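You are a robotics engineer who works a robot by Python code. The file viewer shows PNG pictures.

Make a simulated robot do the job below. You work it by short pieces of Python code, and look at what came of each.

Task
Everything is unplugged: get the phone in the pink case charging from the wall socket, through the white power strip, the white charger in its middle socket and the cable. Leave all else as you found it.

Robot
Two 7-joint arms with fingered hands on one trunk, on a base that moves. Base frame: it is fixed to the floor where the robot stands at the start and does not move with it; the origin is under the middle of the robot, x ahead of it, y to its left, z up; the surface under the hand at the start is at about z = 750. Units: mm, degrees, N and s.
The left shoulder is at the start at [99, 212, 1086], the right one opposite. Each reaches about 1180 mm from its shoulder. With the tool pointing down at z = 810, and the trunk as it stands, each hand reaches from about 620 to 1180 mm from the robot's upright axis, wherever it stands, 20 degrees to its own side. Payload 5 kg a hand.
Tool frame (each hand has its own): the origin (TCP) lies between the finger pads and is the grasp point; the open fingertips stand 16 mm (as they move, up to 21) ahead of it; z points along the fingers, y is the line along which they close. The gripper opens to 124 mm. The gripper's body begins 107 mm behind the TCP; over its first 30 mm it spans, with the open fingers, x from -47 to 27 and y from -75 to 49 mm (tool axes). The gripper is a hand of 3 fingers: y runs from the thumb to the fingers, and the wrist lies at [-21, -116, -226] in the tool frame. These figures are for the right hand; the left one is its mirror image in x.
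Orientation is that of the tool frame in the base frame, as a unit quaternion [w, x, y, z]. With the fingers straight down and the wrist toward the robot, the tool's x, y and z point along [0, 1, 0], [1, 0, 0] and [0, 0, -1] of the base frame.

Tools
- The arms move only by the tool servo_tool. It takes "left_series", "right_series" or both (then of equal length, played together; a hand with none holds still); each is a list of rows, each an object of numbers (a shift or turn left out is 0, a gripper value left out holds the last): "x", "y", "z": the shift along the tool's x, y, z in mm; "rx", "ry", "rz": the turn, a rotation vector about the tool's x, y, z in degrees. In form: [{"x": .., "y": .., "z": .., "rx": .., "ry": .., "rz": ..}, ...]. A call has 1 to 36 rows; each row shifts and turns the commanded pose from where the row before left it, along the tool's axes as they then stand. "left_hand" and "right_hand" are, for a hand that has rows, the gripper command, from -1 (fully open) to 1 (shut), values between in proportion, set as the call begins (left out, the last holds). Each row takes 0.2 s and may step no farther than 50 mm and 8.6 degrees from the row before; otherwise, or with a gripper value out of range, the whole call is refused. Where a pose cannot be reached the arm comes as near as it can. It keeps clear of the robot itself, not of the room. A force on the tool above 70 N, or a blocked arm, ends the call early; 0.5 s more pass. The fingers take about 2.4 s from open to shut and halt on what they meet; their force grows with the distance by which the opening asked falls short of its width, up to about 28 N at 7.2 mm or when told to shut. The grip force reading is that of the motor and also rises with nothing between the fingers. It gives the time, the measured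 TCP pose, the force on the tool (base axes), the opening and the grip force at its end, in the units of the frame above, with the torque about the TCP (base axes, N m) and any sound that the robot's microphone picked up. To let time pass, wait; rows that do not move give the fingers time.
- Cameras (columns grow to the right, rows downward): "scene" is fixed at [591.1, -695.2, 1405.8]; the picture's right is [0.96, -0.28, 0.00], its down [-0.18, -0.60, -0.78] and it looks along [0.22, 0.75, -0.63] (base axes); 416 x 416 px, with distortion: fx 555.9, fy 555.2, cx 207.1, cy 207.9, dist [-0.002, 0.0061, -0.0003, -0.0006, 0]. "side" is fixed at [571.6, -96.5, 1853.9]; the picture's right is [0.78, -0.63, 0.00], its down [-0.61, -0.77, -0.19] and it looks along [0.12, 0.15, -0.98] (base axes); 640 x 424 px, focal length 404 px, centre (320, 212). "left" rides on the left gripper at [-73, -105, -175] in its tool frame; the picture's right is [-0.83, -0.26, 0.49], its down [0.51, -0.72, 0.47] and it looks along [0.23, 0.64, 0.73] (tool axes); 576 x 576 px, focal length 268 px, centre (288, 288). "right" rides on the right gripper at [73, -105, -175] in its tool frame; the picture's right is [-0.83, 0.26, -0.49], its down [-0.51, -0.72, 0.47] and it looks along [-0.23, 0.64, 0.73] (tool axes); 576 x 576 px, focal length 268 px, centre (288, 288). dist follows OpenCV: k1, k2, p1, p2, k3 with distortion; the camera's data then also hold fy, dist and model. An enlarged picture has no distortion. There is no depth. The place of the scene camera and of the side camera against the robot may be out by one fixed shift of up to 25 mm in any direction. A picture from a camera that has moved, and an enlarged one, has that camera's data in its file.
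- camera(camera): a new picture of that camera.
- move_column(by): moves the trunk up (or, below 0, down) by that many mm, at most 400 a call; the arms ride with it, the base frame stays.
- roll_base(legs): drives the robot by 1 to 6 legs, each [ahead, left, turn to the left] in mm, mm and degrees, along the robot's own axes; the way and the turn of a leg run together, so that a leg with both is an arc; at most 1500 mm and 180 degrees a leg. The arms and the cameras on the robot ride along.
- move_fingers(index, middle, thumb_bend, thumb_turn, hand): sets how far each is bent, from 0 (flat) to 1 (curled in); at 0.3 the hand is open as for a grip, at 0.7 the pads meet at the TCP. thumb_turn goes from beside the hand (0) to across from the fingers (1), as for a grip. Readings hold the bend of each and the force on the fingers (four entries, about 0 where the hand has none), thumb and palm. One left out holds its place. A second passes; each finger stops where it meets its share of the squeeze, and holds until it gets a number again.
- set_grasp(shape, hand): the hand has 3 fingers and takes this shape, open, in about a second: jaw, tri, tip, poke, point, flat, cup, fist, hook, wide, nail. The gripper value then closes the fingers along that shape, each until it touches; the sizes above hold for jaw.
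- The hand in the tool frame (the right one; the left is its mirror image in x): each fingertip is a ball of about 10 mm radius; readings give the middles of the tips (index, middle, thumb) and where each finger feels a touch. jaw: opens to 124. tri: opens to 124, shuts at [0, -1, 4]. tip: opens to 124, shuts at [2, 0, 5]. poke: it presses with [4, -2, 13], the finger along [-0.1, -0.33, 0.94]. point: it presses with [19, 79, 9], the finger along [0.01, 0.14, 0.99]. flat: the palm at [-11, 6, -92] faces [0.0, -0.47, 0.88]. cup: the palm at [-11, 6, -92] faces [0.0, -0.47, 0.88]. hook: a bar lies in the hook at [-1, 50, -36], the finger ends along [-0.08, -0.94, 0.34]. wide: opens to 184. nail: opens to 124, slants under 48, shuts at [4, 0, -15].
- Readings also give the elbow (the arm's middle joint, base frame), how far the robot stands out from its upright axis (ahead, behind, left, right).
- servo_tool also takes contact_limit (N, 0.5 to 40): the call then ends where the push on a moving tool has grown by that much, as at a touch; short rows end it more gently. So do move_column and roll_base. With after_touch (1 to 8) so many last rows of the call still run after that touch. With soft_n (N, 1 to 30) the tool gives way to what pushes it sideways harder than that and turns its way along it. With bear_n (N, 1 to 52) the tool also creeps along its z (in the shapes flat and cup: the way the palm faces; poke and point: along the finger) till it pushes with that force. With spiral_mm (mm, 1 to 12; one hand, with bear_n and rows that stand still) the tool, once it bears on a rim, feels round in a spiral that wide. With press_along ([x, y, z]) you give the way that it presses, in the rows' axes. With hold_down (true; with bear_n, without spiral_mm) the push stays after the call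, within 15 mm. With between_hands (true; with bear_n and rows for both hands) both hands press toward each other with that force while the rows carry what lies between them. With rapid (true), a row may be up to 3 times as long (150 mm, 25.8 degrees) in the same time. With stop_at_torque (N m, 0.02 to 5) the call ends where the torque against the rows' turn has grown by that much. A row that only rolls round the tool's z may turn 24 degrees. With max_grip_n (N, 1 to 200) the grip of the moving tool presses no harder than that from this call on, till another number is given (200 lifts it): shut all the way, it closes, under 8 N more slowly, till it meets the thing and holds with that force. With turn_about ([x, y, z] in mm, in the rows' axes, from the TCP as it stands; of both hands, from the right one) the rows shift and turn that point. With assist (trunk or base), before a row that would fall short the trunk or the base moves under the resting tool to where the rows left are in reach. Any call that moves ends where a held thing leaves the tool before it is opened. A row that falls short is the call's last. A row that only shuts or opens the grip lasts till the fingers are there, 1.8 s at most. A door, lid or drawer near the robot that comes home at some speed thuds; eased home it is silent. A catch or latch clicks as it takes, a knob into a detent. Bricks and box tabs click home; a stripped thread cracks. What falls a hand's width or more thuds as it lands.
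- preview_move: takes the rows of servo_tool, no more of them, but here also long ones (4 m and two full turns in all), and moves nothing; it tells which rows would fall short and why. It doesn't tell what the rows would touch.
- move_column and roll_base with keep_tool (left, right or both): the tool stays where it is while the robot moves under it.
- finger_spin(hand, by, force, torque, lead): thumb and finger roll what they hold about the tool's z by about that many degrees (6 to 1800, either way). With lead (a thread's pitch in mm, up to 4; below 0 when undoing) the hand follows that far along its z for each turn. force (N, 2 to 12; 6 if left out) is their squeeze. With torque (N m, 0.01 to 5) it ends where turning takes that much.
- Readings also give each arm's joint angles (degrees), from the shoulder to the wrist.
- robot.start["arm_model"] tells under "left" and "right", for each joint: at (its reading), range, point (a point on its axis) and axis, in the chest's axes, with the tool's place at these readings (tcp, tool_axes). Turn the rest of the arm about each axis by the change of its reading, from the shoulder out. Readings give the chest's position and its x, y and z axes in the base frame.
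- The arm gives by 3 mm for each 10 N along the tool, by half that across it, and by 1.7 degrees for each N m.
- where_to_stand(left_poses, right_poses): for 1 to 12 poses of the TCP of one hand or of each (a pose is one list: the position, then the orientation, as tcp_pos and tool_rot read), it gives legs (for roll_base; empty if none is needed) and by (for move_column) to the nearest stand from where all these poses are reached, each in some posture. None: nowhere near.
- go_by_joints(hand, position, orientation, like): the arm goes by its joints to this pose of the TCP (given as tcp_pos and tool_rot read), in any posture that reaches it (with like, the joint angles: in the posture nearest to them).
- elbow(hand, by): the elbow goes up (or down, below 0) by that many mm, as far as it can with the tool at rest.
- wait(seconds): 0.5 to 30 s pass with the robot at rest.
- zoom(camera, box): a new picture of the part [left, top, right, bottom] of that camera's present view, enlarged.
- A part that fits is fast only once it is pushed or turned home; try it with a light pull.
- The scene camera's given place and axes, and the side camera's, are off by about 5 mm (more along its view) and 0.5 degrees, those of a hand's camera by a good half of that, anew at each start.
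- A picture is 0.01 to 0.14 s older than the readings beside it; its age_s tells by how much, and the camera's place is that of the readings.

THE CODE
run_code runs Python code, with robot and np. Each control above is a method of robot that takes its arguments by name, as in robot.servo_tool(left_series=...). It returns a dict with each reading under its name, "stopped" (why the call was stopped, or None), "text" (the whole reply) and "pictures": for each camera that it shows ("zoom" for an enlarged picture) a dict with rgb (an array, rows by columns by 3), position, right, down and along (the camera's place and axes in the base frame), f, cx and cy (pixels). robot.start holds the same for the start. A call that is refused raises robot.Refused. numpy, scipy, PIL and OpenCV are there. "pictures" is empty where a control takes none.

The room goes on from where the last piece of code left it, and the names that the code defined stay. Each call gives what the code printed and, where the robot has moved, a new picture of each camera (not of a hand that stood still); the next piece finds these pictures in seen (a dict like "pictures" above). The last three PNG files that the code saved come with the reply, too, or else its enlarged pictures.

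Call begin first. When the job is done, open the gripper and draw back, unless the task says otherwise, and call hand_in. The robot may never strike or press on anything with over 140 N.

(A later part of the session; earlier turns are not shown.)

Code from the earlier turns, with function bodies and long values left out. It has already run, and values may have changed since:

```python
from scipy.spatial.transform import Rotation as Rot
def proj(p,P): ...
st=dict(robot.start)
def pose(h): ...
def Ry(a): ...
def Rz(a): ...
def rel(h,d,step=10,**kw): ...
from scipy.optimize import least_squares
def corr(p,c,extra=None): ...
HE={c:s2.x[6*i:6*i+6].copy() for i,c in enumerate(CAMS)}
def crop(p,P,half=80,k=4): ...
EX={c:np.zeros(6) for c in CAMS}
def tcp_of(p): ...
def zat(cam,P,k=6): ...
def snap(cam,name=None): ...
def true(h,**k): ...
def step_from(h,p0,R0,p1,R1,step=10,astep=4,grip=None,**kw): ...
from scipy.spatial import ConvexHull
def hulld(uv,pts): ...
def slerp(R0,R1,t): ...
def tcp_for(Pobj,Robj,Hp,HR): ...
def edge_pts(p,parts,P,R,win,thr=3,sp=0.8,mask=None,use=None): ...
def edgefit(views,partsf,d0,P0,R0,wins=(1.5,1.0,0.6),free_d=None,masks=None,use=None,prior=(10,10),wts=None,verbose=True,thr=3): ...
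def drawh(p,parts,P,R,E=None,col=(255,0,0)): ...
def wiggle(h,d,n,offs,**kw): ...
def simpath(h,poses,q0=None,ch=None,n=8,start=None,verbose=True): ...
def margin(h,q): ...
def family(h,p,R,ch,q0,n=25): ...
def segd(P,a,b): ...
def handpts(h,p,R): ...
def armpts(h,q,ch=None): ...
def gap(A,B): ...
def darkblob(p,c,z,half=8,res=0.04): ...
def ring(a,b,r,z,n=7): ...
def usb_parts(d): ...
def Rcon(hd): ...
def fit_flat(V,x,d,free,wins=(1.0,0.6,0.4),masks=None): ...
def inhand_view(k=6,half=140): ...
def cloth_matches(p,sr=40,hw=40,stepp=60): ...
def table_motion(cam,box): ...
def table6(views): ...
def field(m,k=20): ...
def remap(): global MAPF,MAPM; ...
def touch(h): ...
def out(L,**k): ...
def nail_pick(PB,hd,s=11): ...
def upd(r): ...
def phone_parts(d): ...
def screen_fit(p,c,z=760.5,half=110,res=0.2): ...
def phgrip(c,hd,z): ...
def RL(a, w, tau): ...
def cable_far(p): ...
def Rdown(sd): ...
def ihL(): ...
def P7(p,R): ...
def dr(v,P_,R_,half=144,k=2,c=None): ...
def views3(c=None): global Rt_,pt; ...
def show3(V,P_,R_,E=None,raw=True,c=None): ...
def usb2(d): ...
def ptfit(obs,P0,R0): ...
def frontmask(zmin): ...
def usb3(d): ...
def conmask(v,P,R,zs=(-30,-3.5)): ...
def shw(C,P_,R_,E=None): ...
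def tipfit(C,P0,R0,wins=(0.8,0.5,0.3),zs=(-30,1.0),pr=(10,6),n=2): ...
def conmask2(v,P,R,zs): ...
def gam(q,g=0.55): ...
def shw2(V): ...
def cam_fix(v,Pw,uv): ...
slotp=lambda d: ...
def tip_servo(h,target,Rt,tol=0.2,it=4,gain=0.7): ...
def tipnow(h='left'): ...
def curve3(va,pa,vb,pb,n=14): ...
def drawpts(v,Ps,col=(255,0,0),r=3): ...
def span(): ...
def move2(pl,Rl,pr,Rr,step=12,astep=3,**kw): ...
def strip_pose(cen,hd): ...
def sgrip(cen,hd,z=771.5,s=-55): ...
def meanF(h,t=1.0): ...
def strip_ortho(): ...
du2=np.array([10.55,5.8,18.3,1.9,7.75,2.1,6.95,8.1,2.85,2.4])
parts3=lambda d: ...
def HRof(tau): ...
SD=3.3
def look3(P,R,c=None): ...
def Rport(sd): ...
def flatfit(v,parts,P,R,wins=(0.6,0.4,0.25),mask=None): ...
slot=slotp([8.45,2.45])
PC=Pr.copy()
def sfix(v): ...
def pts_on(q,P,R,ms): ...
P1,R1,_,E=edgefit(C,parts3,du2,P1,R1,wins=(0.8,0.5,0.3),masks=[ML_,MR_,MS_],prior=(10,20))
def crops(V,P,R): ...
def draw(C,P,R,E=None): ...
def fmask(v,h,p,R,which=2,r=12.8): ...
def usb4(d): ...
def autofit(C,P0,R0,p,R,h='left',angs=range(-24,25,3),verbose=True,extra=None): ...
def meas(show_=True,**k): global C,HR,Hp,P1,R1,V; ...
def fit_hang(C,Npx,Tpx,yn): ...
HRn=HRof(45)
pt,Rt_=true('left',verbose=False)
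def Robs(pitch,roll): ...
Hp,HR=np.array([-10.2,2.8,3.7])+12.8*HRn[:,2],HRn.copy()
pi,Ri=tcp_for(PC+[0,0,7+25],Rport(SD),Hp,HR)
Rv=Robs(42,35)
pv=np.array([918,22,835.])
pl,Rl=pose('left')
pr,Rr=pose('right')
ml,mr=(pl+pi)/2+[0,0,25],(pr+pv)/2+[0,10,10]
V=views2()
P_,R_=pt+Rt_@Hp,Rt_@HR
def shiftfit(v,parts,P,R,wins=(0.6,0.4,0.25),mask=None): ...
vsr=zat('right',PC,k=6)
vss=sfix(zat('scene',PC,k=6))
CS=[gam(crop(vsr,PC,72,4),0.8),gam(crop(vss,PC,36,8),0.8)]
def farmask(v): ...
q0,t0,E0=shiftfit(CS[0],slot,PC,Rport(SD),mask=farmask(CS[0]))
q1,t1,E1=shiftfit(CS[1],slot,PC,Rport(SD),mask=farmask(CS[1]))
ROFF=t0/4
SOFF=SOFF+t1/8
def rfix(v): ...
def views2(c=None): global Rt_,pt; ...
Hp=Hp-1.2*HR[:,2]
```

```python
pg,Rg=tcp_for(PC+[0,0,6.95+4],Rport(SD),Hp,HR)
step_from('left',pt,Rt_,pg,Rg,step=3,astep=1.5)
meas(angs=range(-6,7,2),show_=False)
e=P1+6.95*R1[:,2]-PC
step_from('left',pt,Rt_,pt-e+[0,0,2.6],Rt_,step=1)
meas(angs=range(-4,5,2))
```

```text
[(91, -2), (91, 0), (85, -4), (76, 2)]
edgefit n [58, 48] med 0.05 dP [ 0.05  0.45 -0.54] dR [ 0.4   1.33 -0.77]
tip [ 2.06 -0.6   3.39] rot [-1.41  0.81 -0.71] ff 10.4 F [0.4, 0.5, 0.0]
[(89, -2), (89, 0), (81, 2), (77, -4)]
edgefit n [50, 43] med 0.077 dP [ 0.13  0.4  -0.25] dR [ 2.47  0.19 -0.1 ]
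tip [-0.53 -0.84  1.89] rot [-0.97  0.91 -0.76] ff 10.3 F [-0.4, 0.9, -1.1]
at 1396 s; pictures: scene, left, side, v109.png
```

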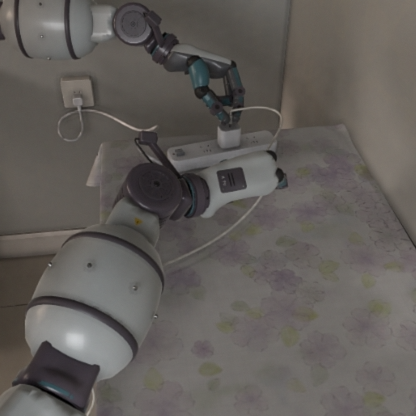

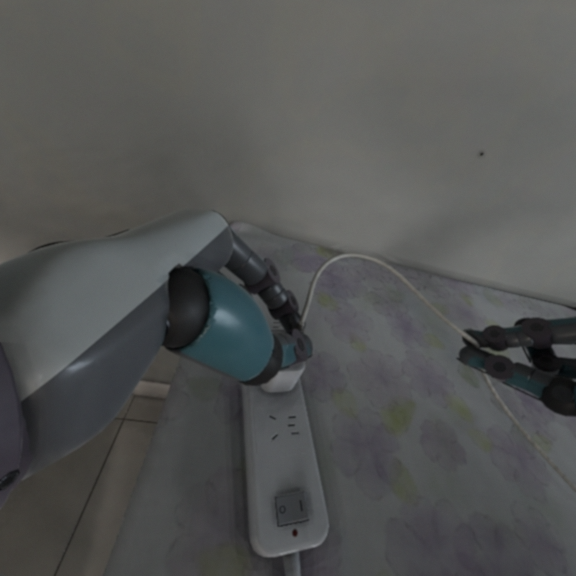

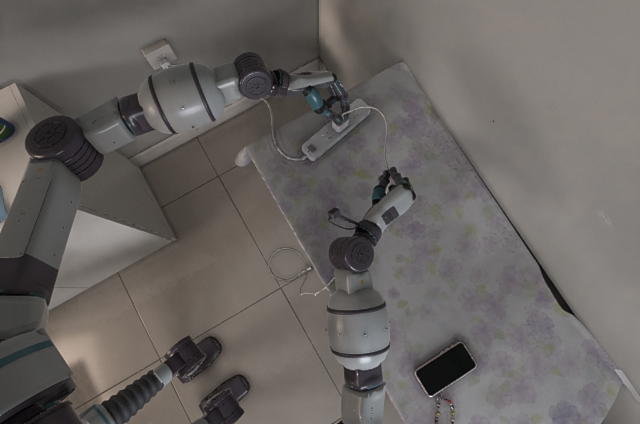

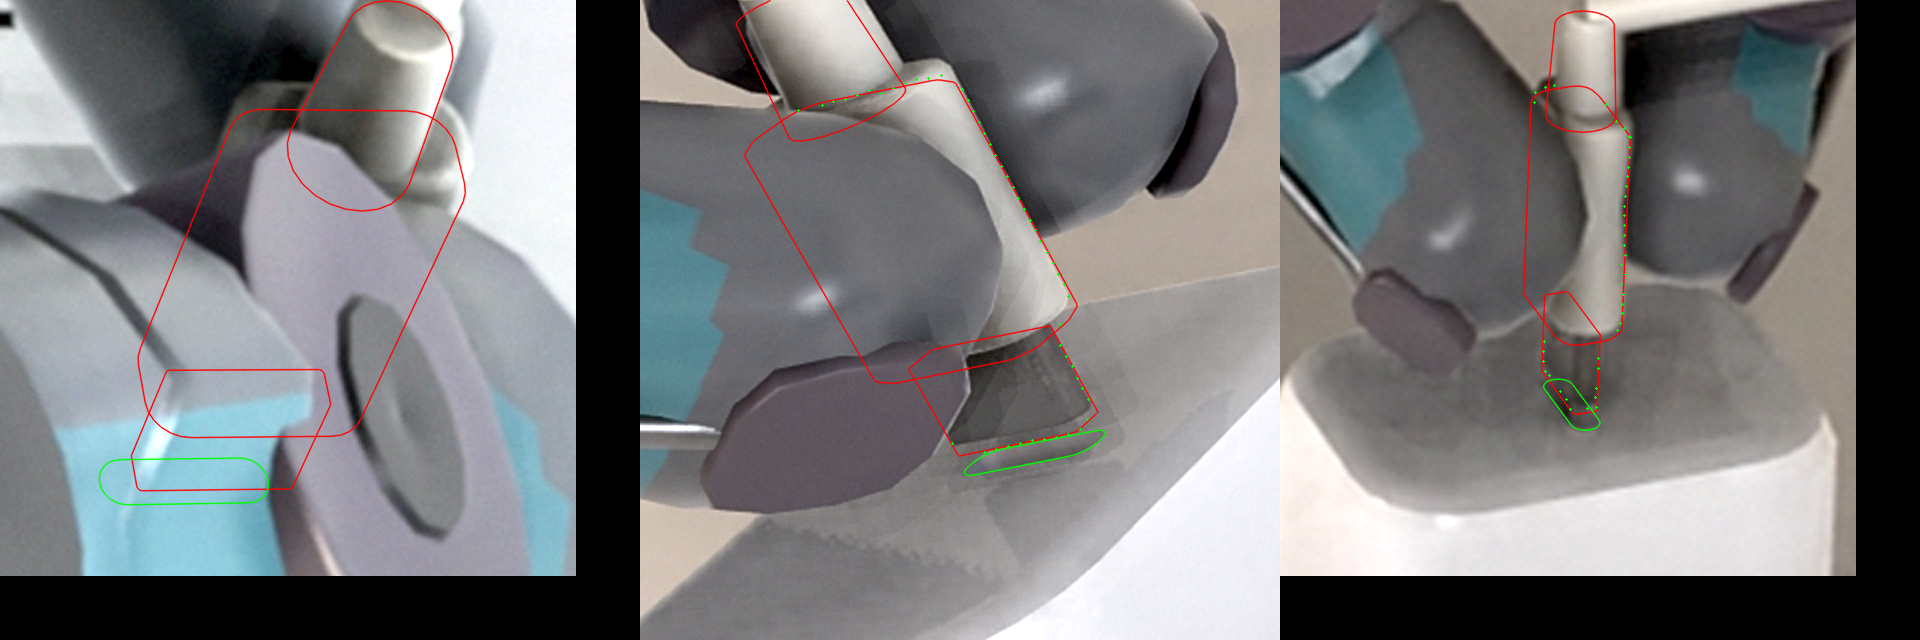

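```python
step_from('left',pt,Rt_,pt+[0.5,0.3,13],Rt_,step=3)
Hp=Hp-0.5*HR[:,2]
V=views2();P_,R_=pt+Rt_@Hp,Rt_@HR;C=crops(V,P_,R_)
M=[[fmask(v,'left',pt,Rt_)] for v in C[1:]]
def usb5(d): return usb4(d)+[usb_parts(d)[2]]
def topmask(v,P,R):
    pts=np.vstack([ring(30,30,2,z) for z in(-45,-33)]);uv=proj(v,pts@R.T+P);return uv[ConvexHull(uv).vertices]
P1,R1,d_,E=edgefit(C[1:],usb5,du2,P_,R_,wins=(0.9,0.6,0.4,0.25),masks=M,prior=(10,12),thr=6)
print('tip',P1+6.95*R1[:,2]-PC,'rot',Rot.from_matrix(R1@Rport(SD).T).as_rotvec(degrees=True))
Hp,HR=Rt_.T@(P1-pt),Rt_.T@R1;print(Hp)
draw(C,P1,R1,[np.zeros((0,3))]+E)
```

```text
edgefit n [53, 54] med 0.041 dP [0.29 0.4  0.23] dR [ 0.21  1.4  -1.77]
tip [ 0.69  1.03 15.45] rot [-0.73  2.36 -2.52]
[-1.24  4.54 11.39]
at 1404 s; pictures: scene, left, side, v110.png
```

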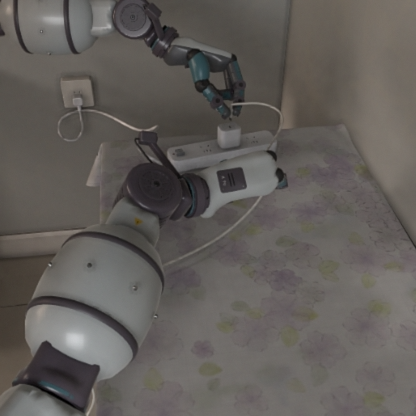

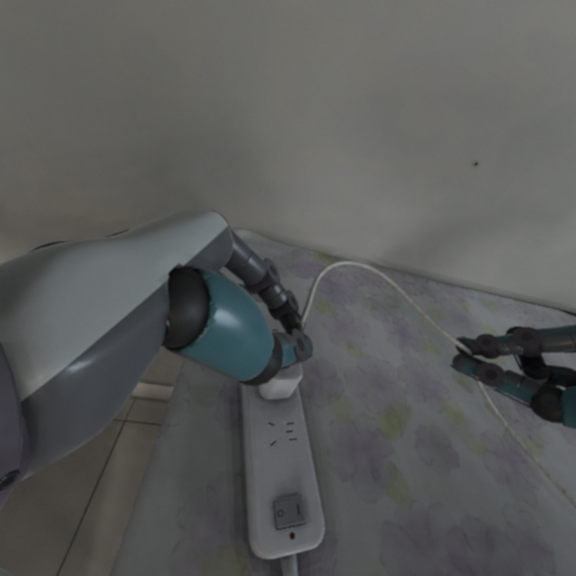

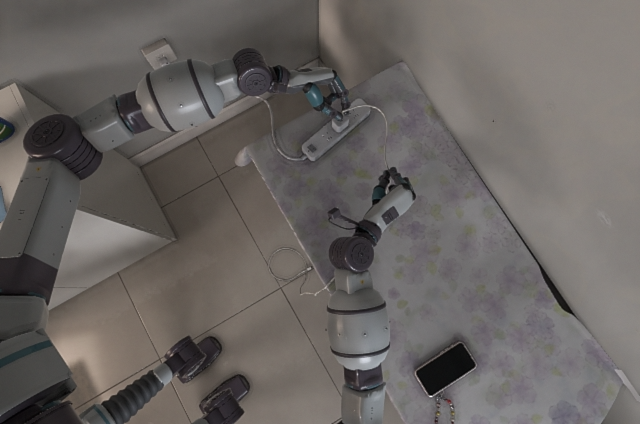

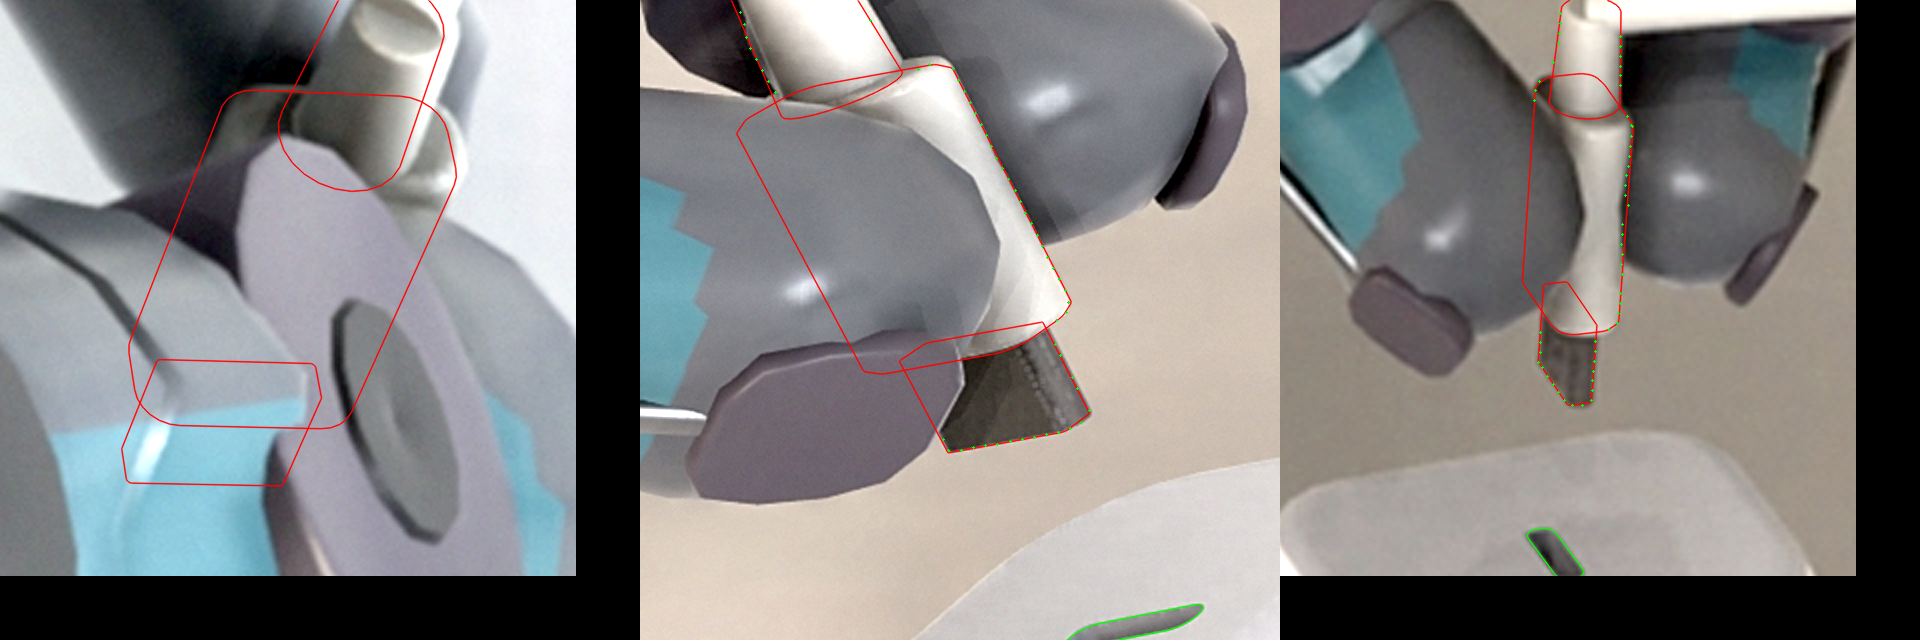

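```python
pg,Rg=tcp_for(PC+[0,0,6.95+4],Rport(SD),Hp,HR)
step_from('left',pt,Rt_,pg,Rg,step=2,astep=1.5)
def tipnow(h='left'):
    p,R=true(h,verbose=False);return p,R,p+R@(Hp+6.95*HR[:,2])-PC
for z in (2.8,1.8,1.0):
    p,R,e=tipnow();print(e)
    step_from('left',p,R,p+[-0.7*e[0],-0.7*e[1],z-e[2]],R,step=0.6)
def view_tip():
    global V,C,P_,R_
    V=views2(PC+[0,0,4]);P_,R_=pt+Rt_@Hp,Rt_@HR
    print('tip',P_+6.95*R_[:,2]-PC,'rot',Rot.from_matrix(R_@Rport(SD).T).as_rotvec(degrees=True),'ff',st['left_finger forces'][0],'F',st['left_ft_force'])
    C=[gam(crop(V[1],PC+[0,0,3],96,4),0.6),gam(crop(V[2],PC+[0,0,4],48,8),0.6)]
    out(C+[drawh(drawh(q,usb4(du2),P_,R_),slot,PC,Rport(SD),col=(0,255,0)) for q in C],ncol=2)
view_tip()
```

```text
[-1.11 -1.46  4.48]
[0.15 0.67 2.86]
[-0.22 -0.44  1.84]
tip [0.02 0.61 0.92] rot [-0.26  0.3  -0.24] ff 10.2 F [-0.6, 0.5, 0.1]
at 1422 s; pictures: scene, left, side, v111.png
```

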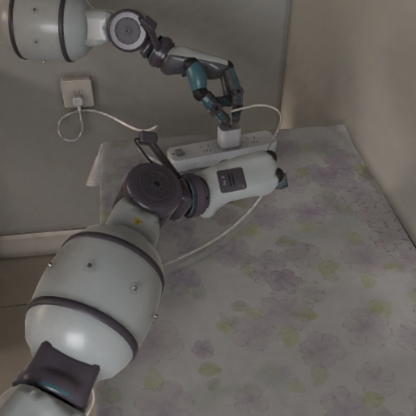

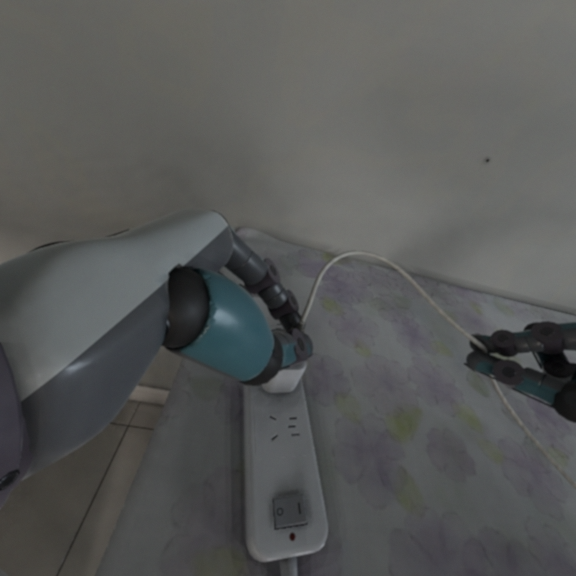

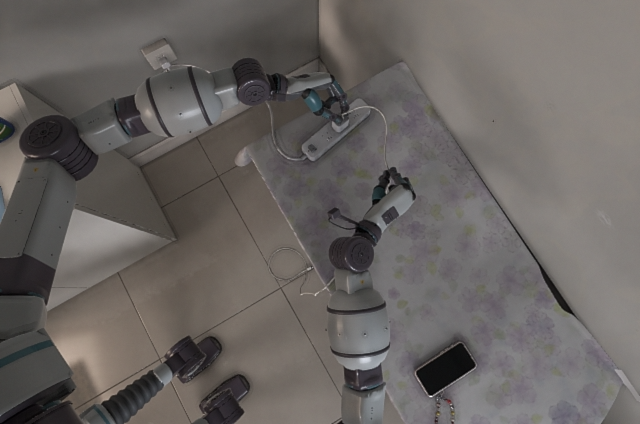

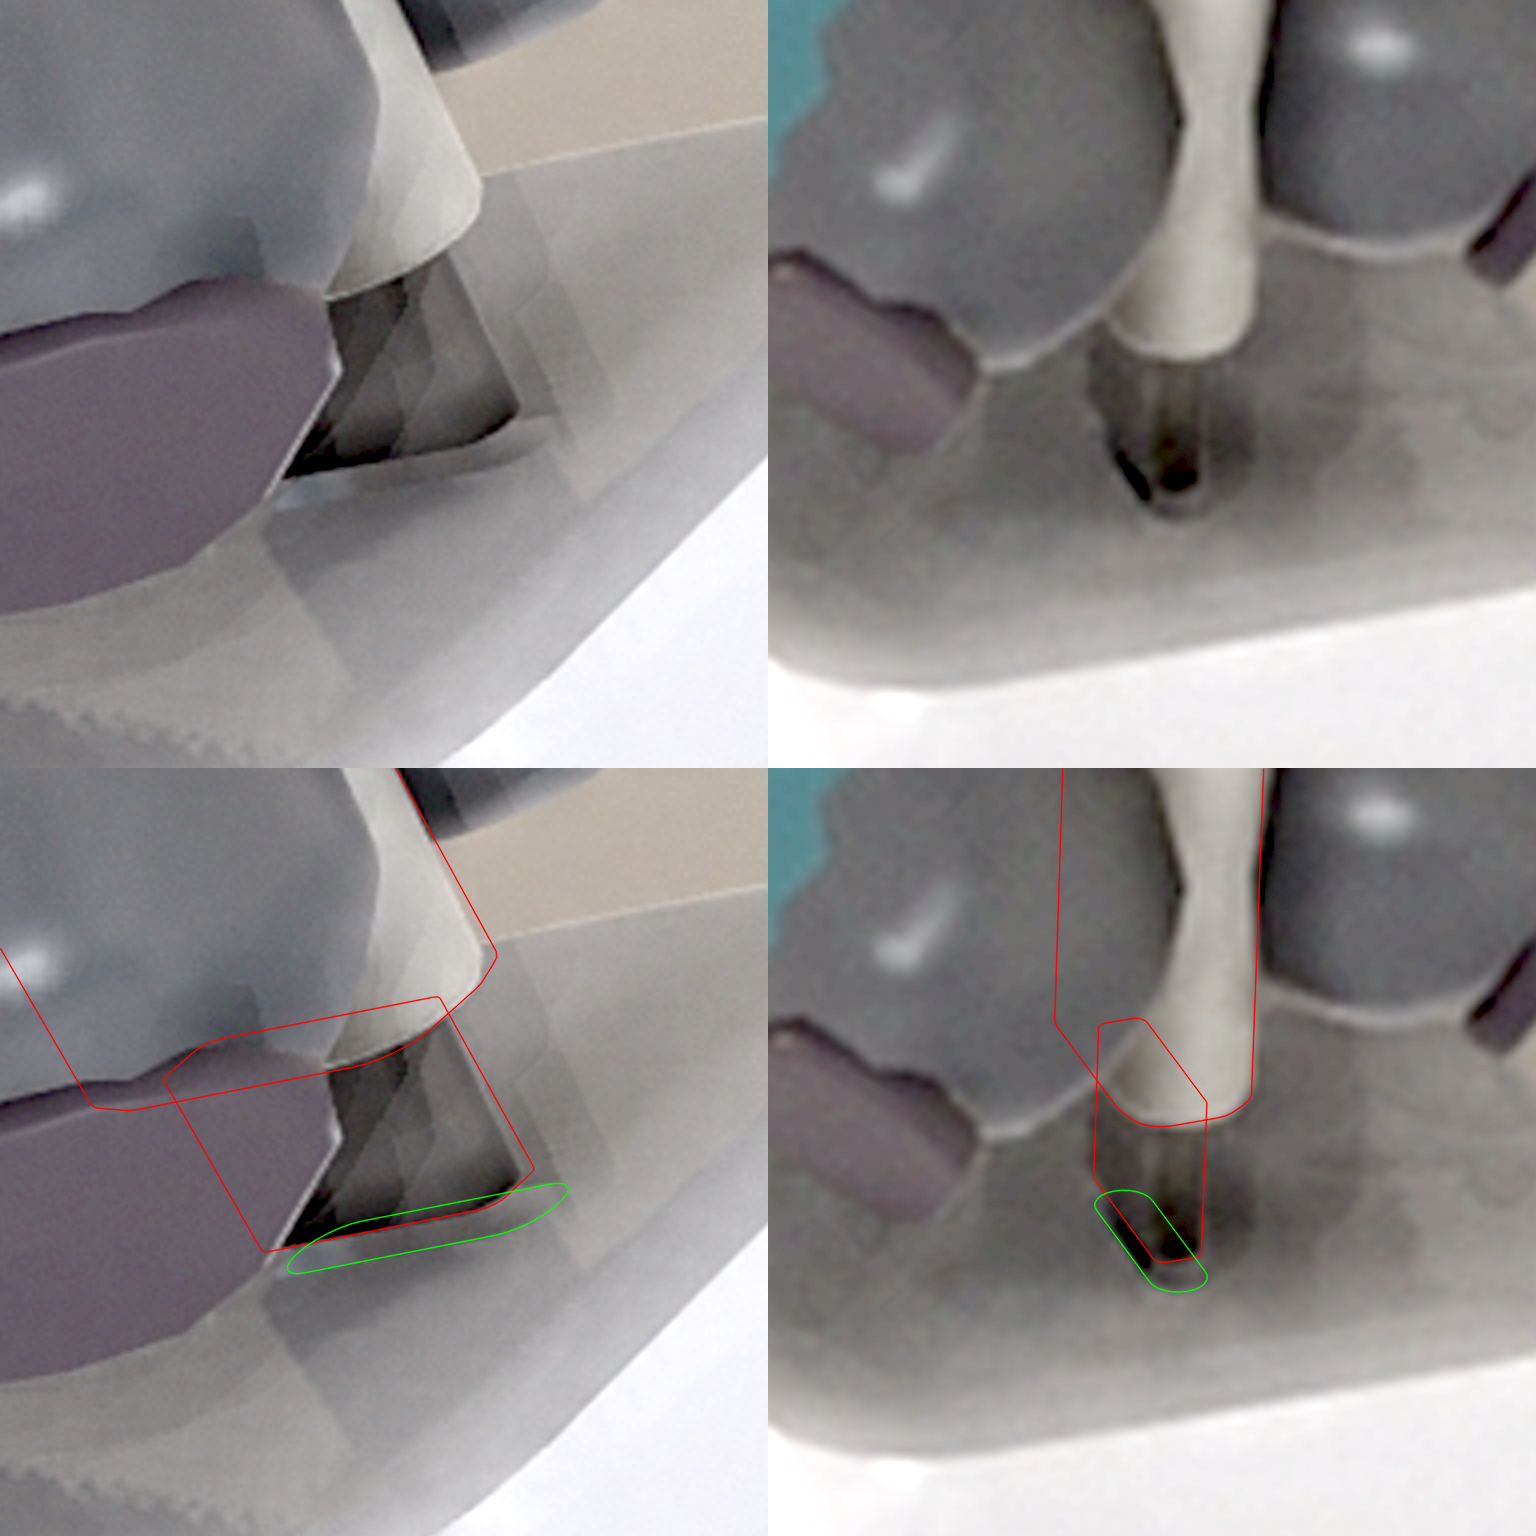

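```python
Hp=Hp+Rt_.T@np.array([-0.35,0.05,0])
p,R,e=tipnow();print(e)
step_from('left',p,R,p+[0.25,-0.2,-0.3],R,step=0.6)
p,R,e=tipnow();print(e,st['left_ft_force'])
if abs(e[1])<0.35 and abs(e[0])<0.3:
    step_from('left',p,R,p+[0,0,-1.8],R,step=0.6)
view_tip()
```

```text
[-0.36  0.62  1.02]
[-0.41  0.6   1.02] [-0.3, 0.6, 0.2]
tip [-0.38  0.6   0.96] rot [-0.26  0.3  -0.23] ff 10.3 F [-0.3, 0.6, 0.2]
at 1434 s; pictures: scene, side, v112.png
```

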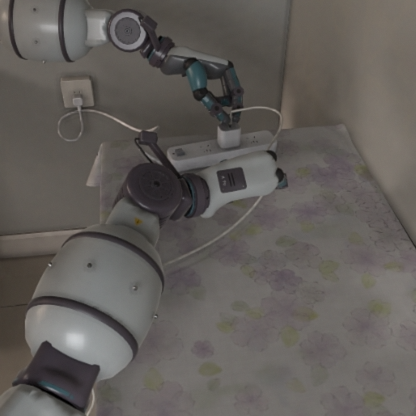

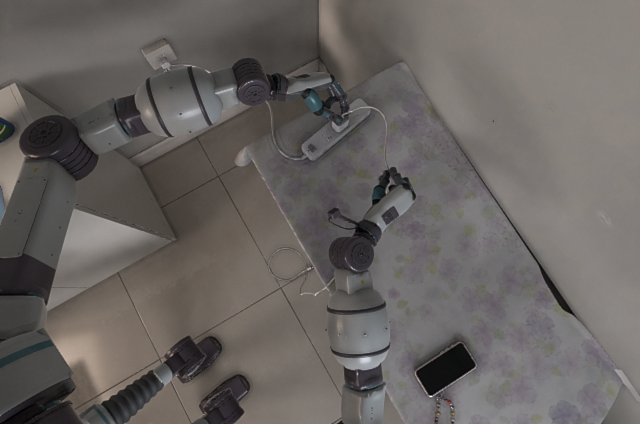

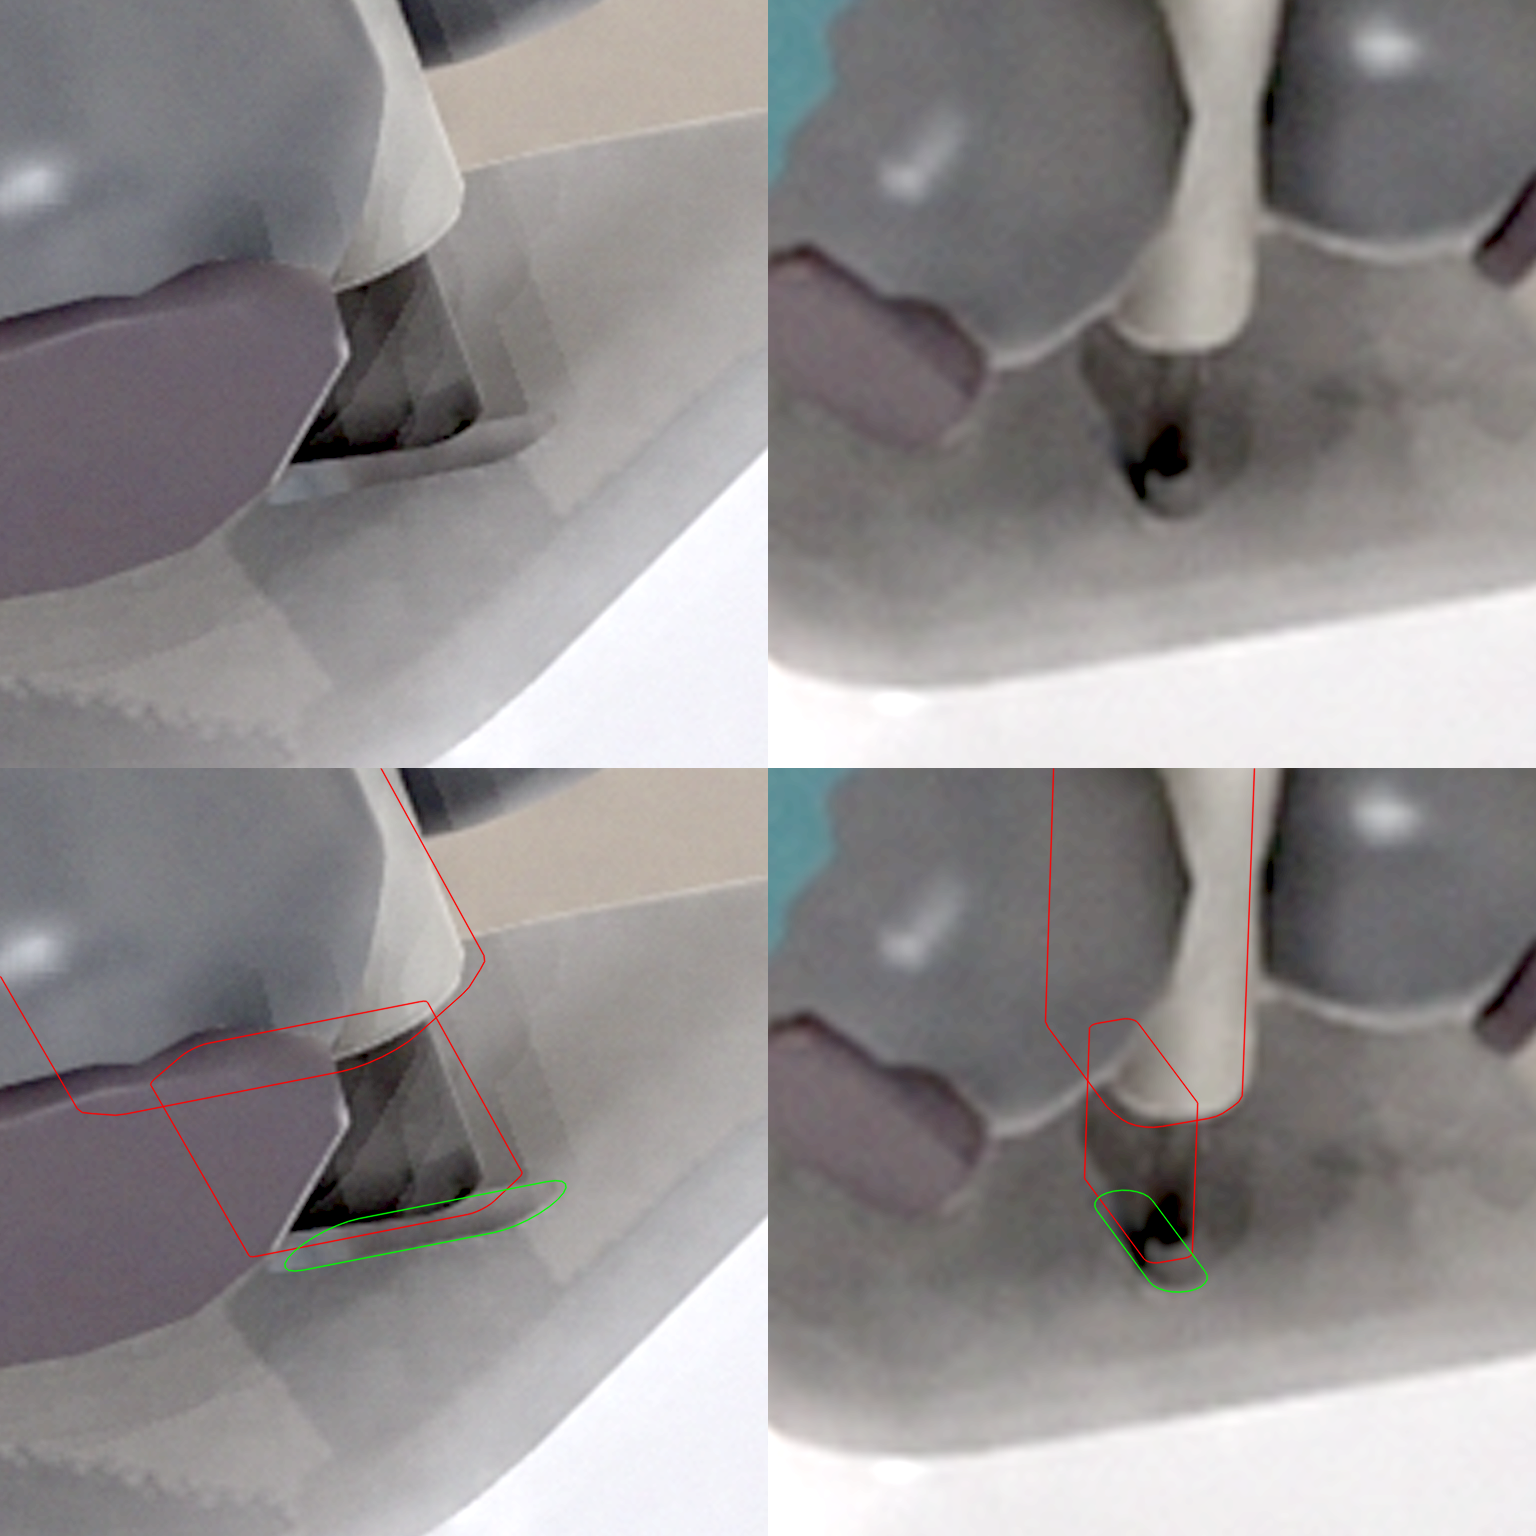

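```python
X_=Rz(SD)@[1,0,0];Y_=Rz(SD)@[0,1,0]
def zig(h,d,X,Y,y0,y1,cyc=3,amp=0.9,n=2.0,**kw):
    pat=[0.5,1,0.5,-0.5,-1,-0.5];N=cyc*len(pat)
    offs=[X*amp*pat[i%len(pat)]+Y*(y0+(y1-y0)*(i+1)/N) for i in range(N)]+[Y*y1]
    return wiggle(h,d,n,offs,**kw)
z0=pose('left')[0][2]
step_from('left',pt,Rt_,pt+[0.2,-0.3,-0.8],Rt_,step=0.6)
for dy in (-0.3,-0.5,0.8,0.6):
    r=zig('left',[0,0,-1],X_,Y_,0,dy,cyc=2);dz=pose('left')[0][2]-z0
    print(dy,'dz',round(dz,2),st['left_ft_force'],st['left_finger forces'][0],r['stopped'])
    if dz<-2.8 or r['stopped']: break
view_tip()
```

```text
-0.3 dz -2.4 [-0.1, 0.4, 2.3] 10.8 None
-0.5 dz -2.2 [-0.1, 0.6, 1.8] 10.4 None
0.8 dz -2.4 [-0.4, 0.2, 1.9] 10.5 None
0.6 dz -1.7 [-0.1, -0.5, 1.0] 10.3 None
tip [ 0.3  -0.16 -0.17] rot [-0.27  0.28 -0.25] ff 10.3 F [-0.1, -0.5, 1.0]
at 1450 s; pictures: scene, side, v113.png
```

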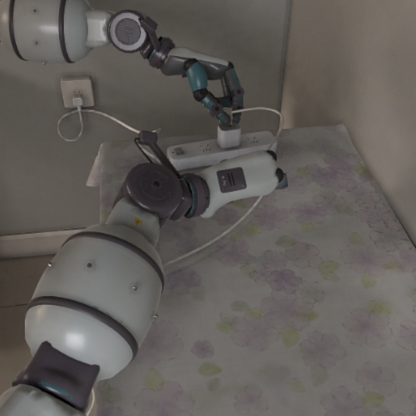

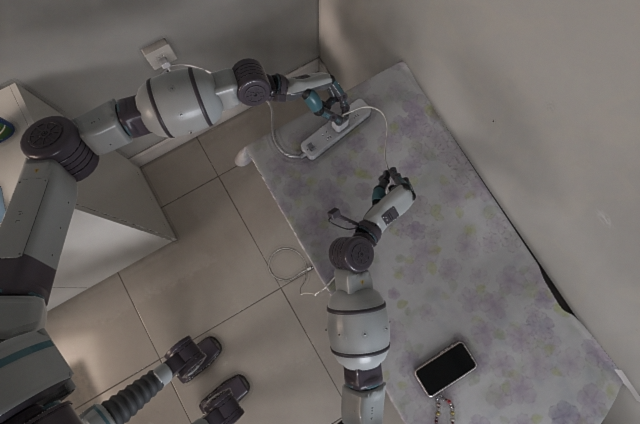

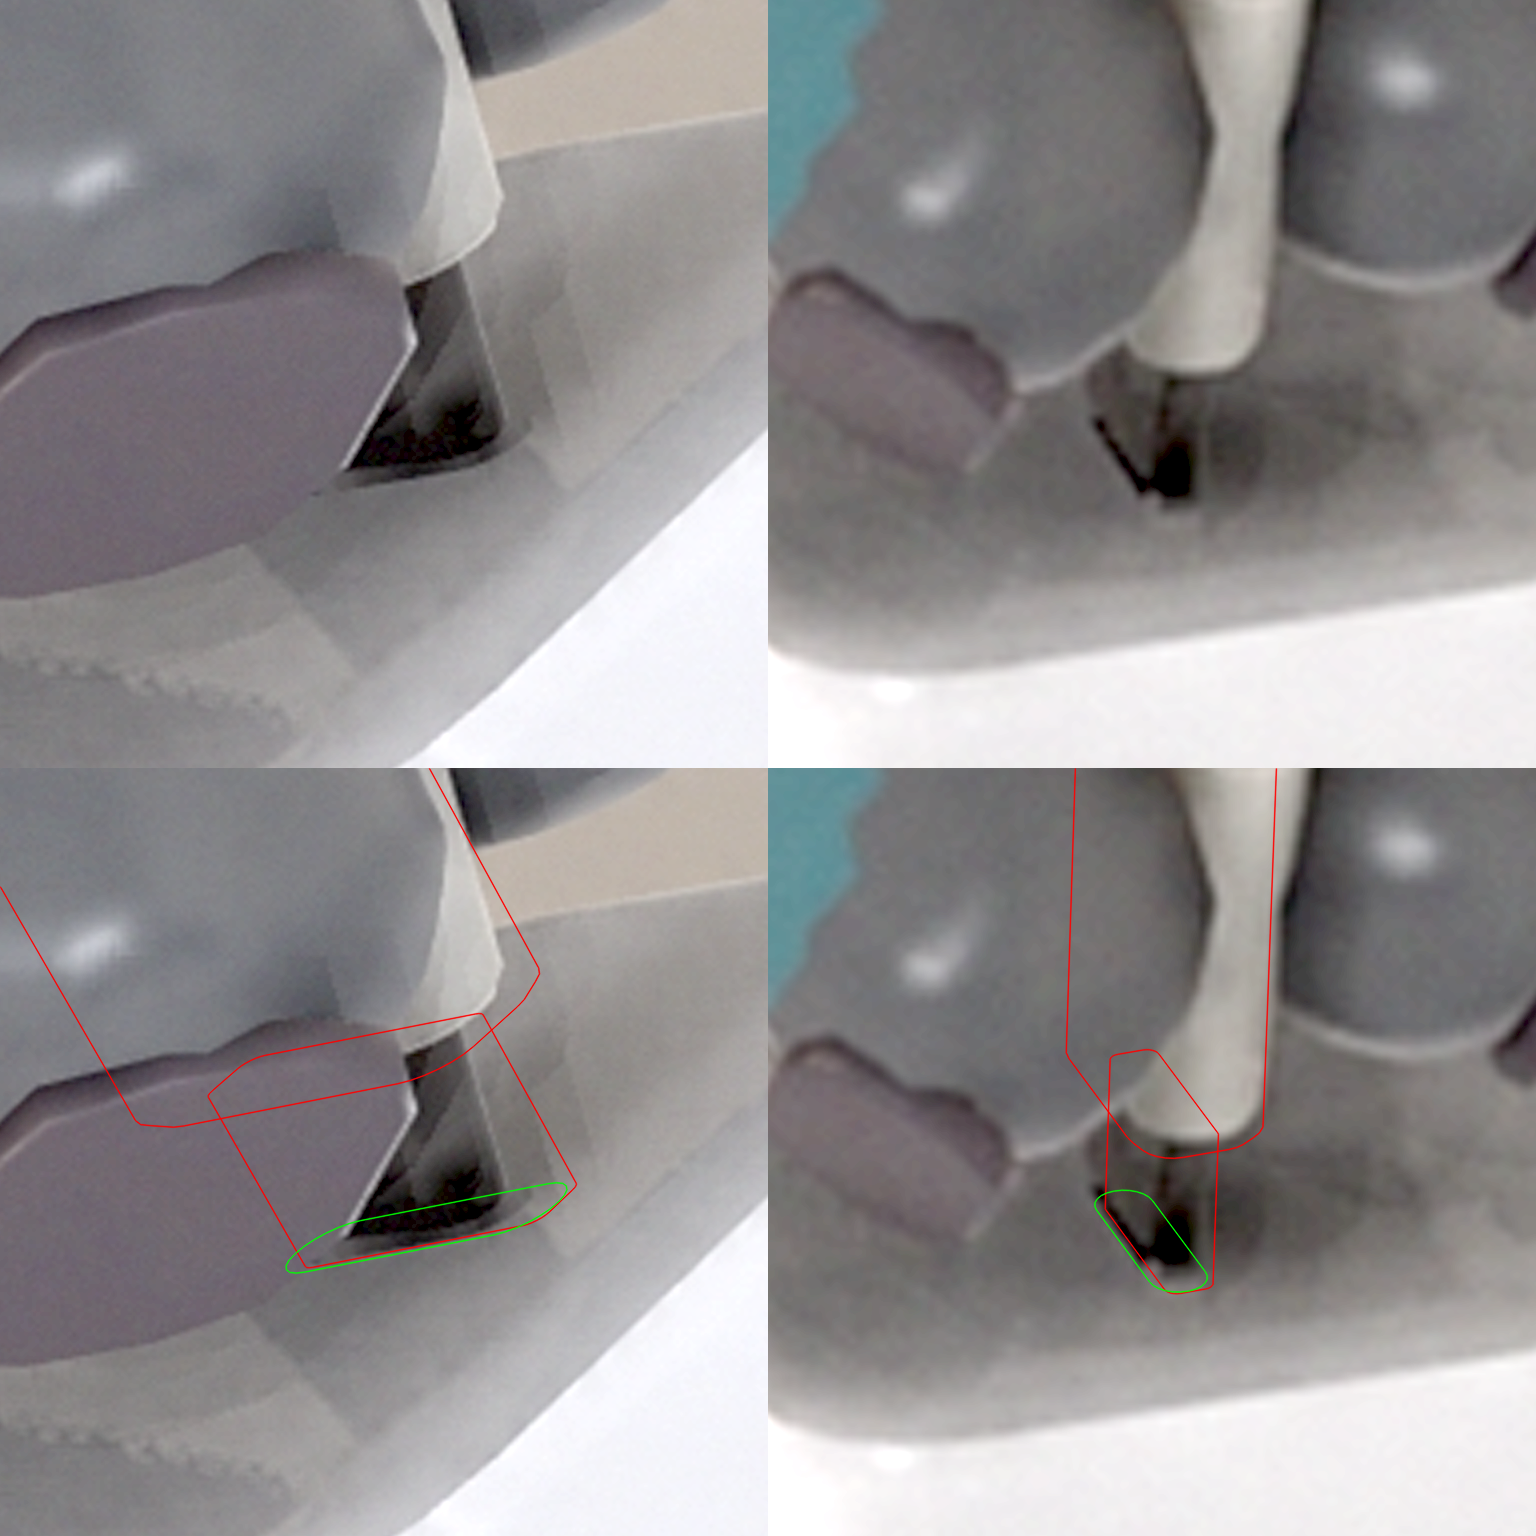

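```python
rel('left',[0,0,15],step=3)
def qfit(angs=range(-12,13,3),draw_=False):
    global V,C,P1,R1,Hp,HR,pt,Rt_
    p0,R0=pose('left');c=p0+R0@Hp
    V=[None,rfix(zat('right',c,k=6)),sfix(zat('scene',c,k=6))]
    vl=zat('left',c,k=6);V[0]=vl
    pt,Rt_=tcp_of(corr(corr(snap('left'),HE['left']),np.zeros(6),EX['left'])) if False else (p0+OFFL,R0)
    P_,R_=pt+Rt_@Hp,Rt_@HR;C=crops(V,P_,R_)
    P,R,E=autofit(C[1:],P_,R_,pt,Rt_,angs=angs,verbose=False)
    M=[[fmask(v,'left',pt,Rt_)] for v in C[1:]]
    P1,R1,_,E=edgefit(C[1:],usb5,du2,P,R,wins=(0.5,0.3),masks=M,prior=(10,12),thr=6,verbose=False)
    Hp,HR=Rt_.T@(P1-pt),Rt_.T@R1
    print(st['clock'],'tip',(P1+6.95*R1[:,2]-PC).round(2),'rot',Rot.from_matrix(R1@Rport(SD).T).as_rotvec(degrees=True).round(1),[len(e) for e in E],st['left_fingertips'][0],st['left_fingertips'][2])
    if draw_: draw(C,P1,R1,[np.zeros((0,3))]+E)
pt,Rt_=true('left',verbose=False);OFFL=pt-pose('left')[0];Rk=pose('left')[1];HR=Rk.T@Rt_@HR;Hp=Rk.T@Rt_@Hp
qfit(angs=range(-3,19,3))
upd(robot.wait(seconds=10));qfit(angs=range(-3,10,3))
upd(robot.wait(seconds=10));qfit(angs=range(-3,10,3),draw_=True)
```

```text
1451.4 tip [ 0.8   2.5  14.47] rot [8.5 2.4 1.4] [48, 49] [-10.6, 14.1, 4.7] [-10.2, -6.4, 1.8]
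1467.1 tip [ 0.87  2.79 14.53] rot [ 8.8  3.7 -2.6] [35, 54] [-10.6, 14.1, 4.7] [-10.2, -6.4, 1.8]
1480.6 tip [ 0.8   2.96 14.82] rot [10.5  3.8 -5.8] [39, 51] [-10.6, 14.1, 4.7] [-10.2, -6.4, 1.8]
at 1481 s; pictures: scene, left, side, v114.png
```

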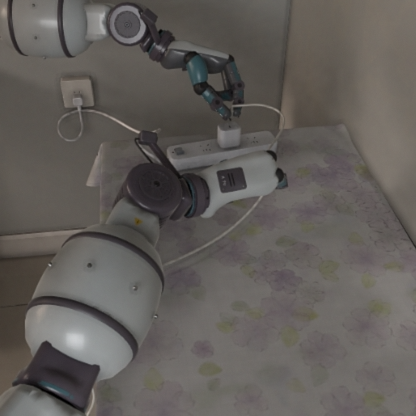

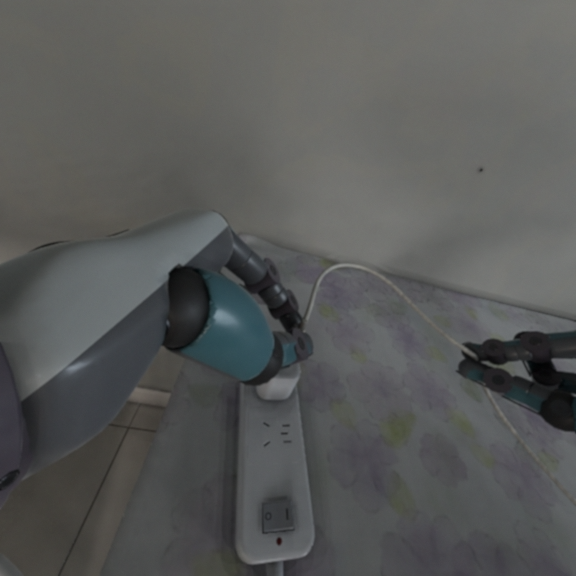

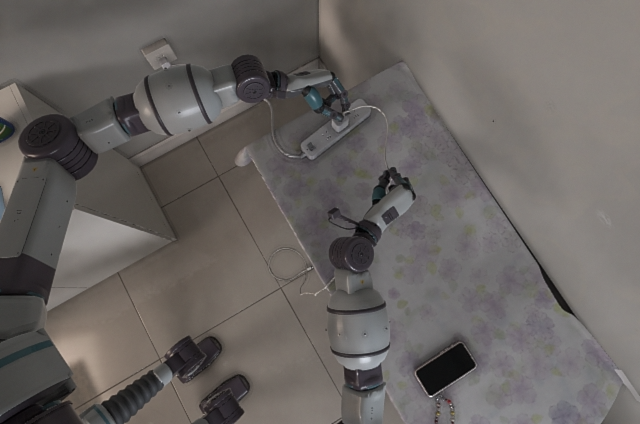

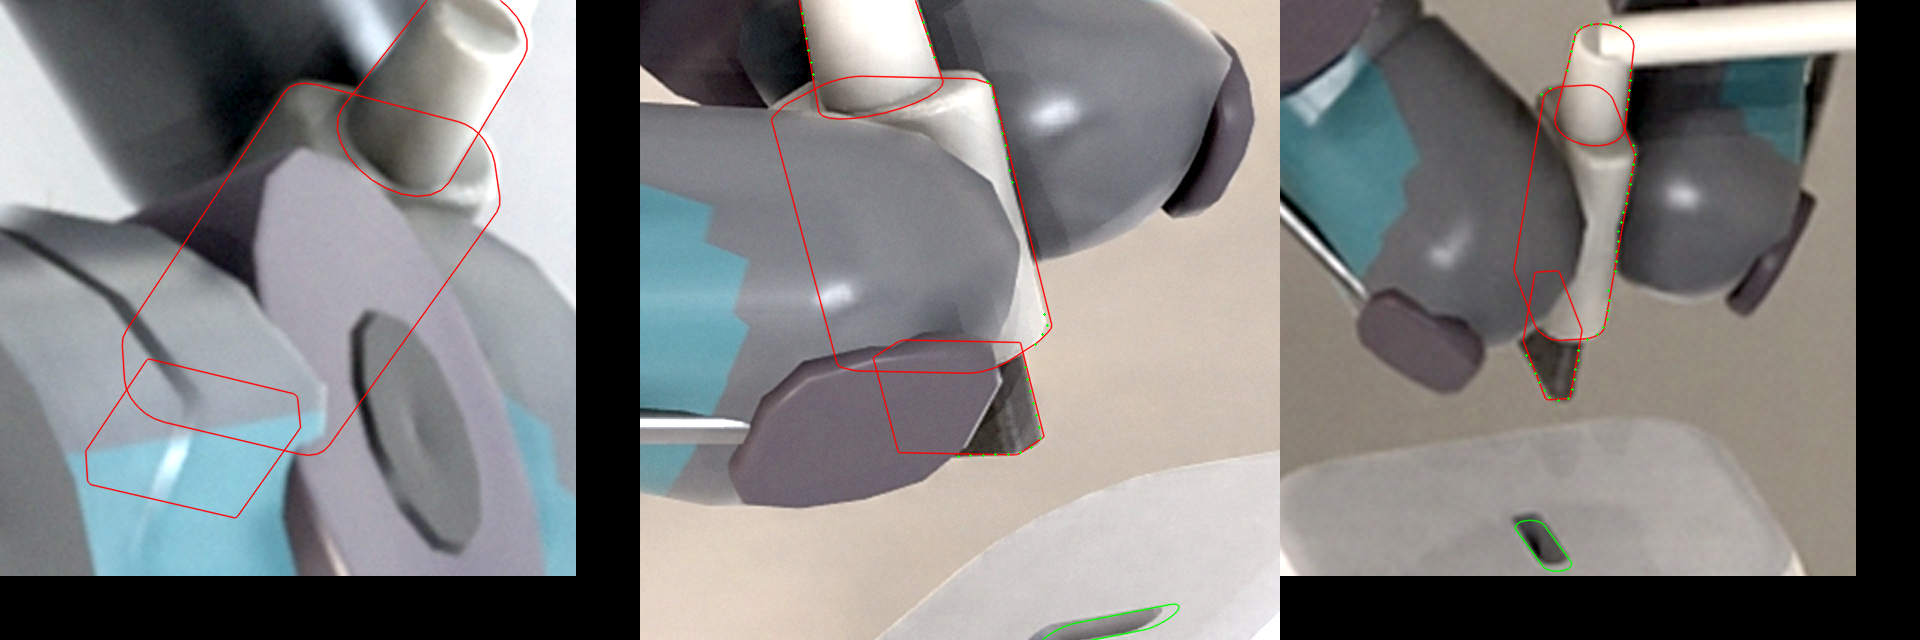

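```python
def slotfit():
    global PC
    vs=[gam(crop(rfix(zat('right',PC,k=6)),PC,72,4),0.8),gam(crop(sfix(zat('scene',PC,k=6)),PC,36,8),0.8)]
    P=PC.copy();R=Rport(SD)
    for win in (1.0,0.6,0.4,0.25):
        PC=P;E=[edge_pts(v,slot,P,R,win,sp=0.4,mask=farmask(v)) for v in vs]
        f=lambda x:np.concatenate([hulld(proj(v,slot[0]@R.T+P+[x[0],x[1],0]),e[:,1:]) for v,e in zip(vs,E)])
        s=least_squares(f,np.zeros(2),loss='cauchy',f_scale=2);P=P+[s.x[0],s.x[1],0]
    PC=P;print('PC',PC,np.median(abs(s.fun)));return [drawh(v,slot,P,R,e) for v,e in zip(vs,E)]
PC=PC+[-0.2,0.9,0];L=slotfit();out(L,ncol=2)
R1m=Rz(3.5)@R1;R1m=Ry(-1)@R1m;tip=P1+6.95*R1[:,2];Hp,HR=Rt_.T@(tip-6.95*R1m[:,2]-pt),Rt_.T@R1m
pg,Rg=tcp_for(PC+[-1.8,-1.8,6.95+12],Rport(SD),Hp,HR)
step_from('left',pt,Rt_,pg,Rg,step=2,astep=1.5)
qfit(angs=range(-4,5,2),draw_=True)
```

```text
PC [918.27 212.55 822.  ] 0.980335099810759
1487.2 tip [-1.98 -2.03 12.21] rot [-1.2  1.5 -0.3] [52, 58] [-10.6, 14.1, 4.7] [-10.2, -6.4, 1.8]
at 1487 s; pictures: scene, left, side, v115.png, v116.png
```

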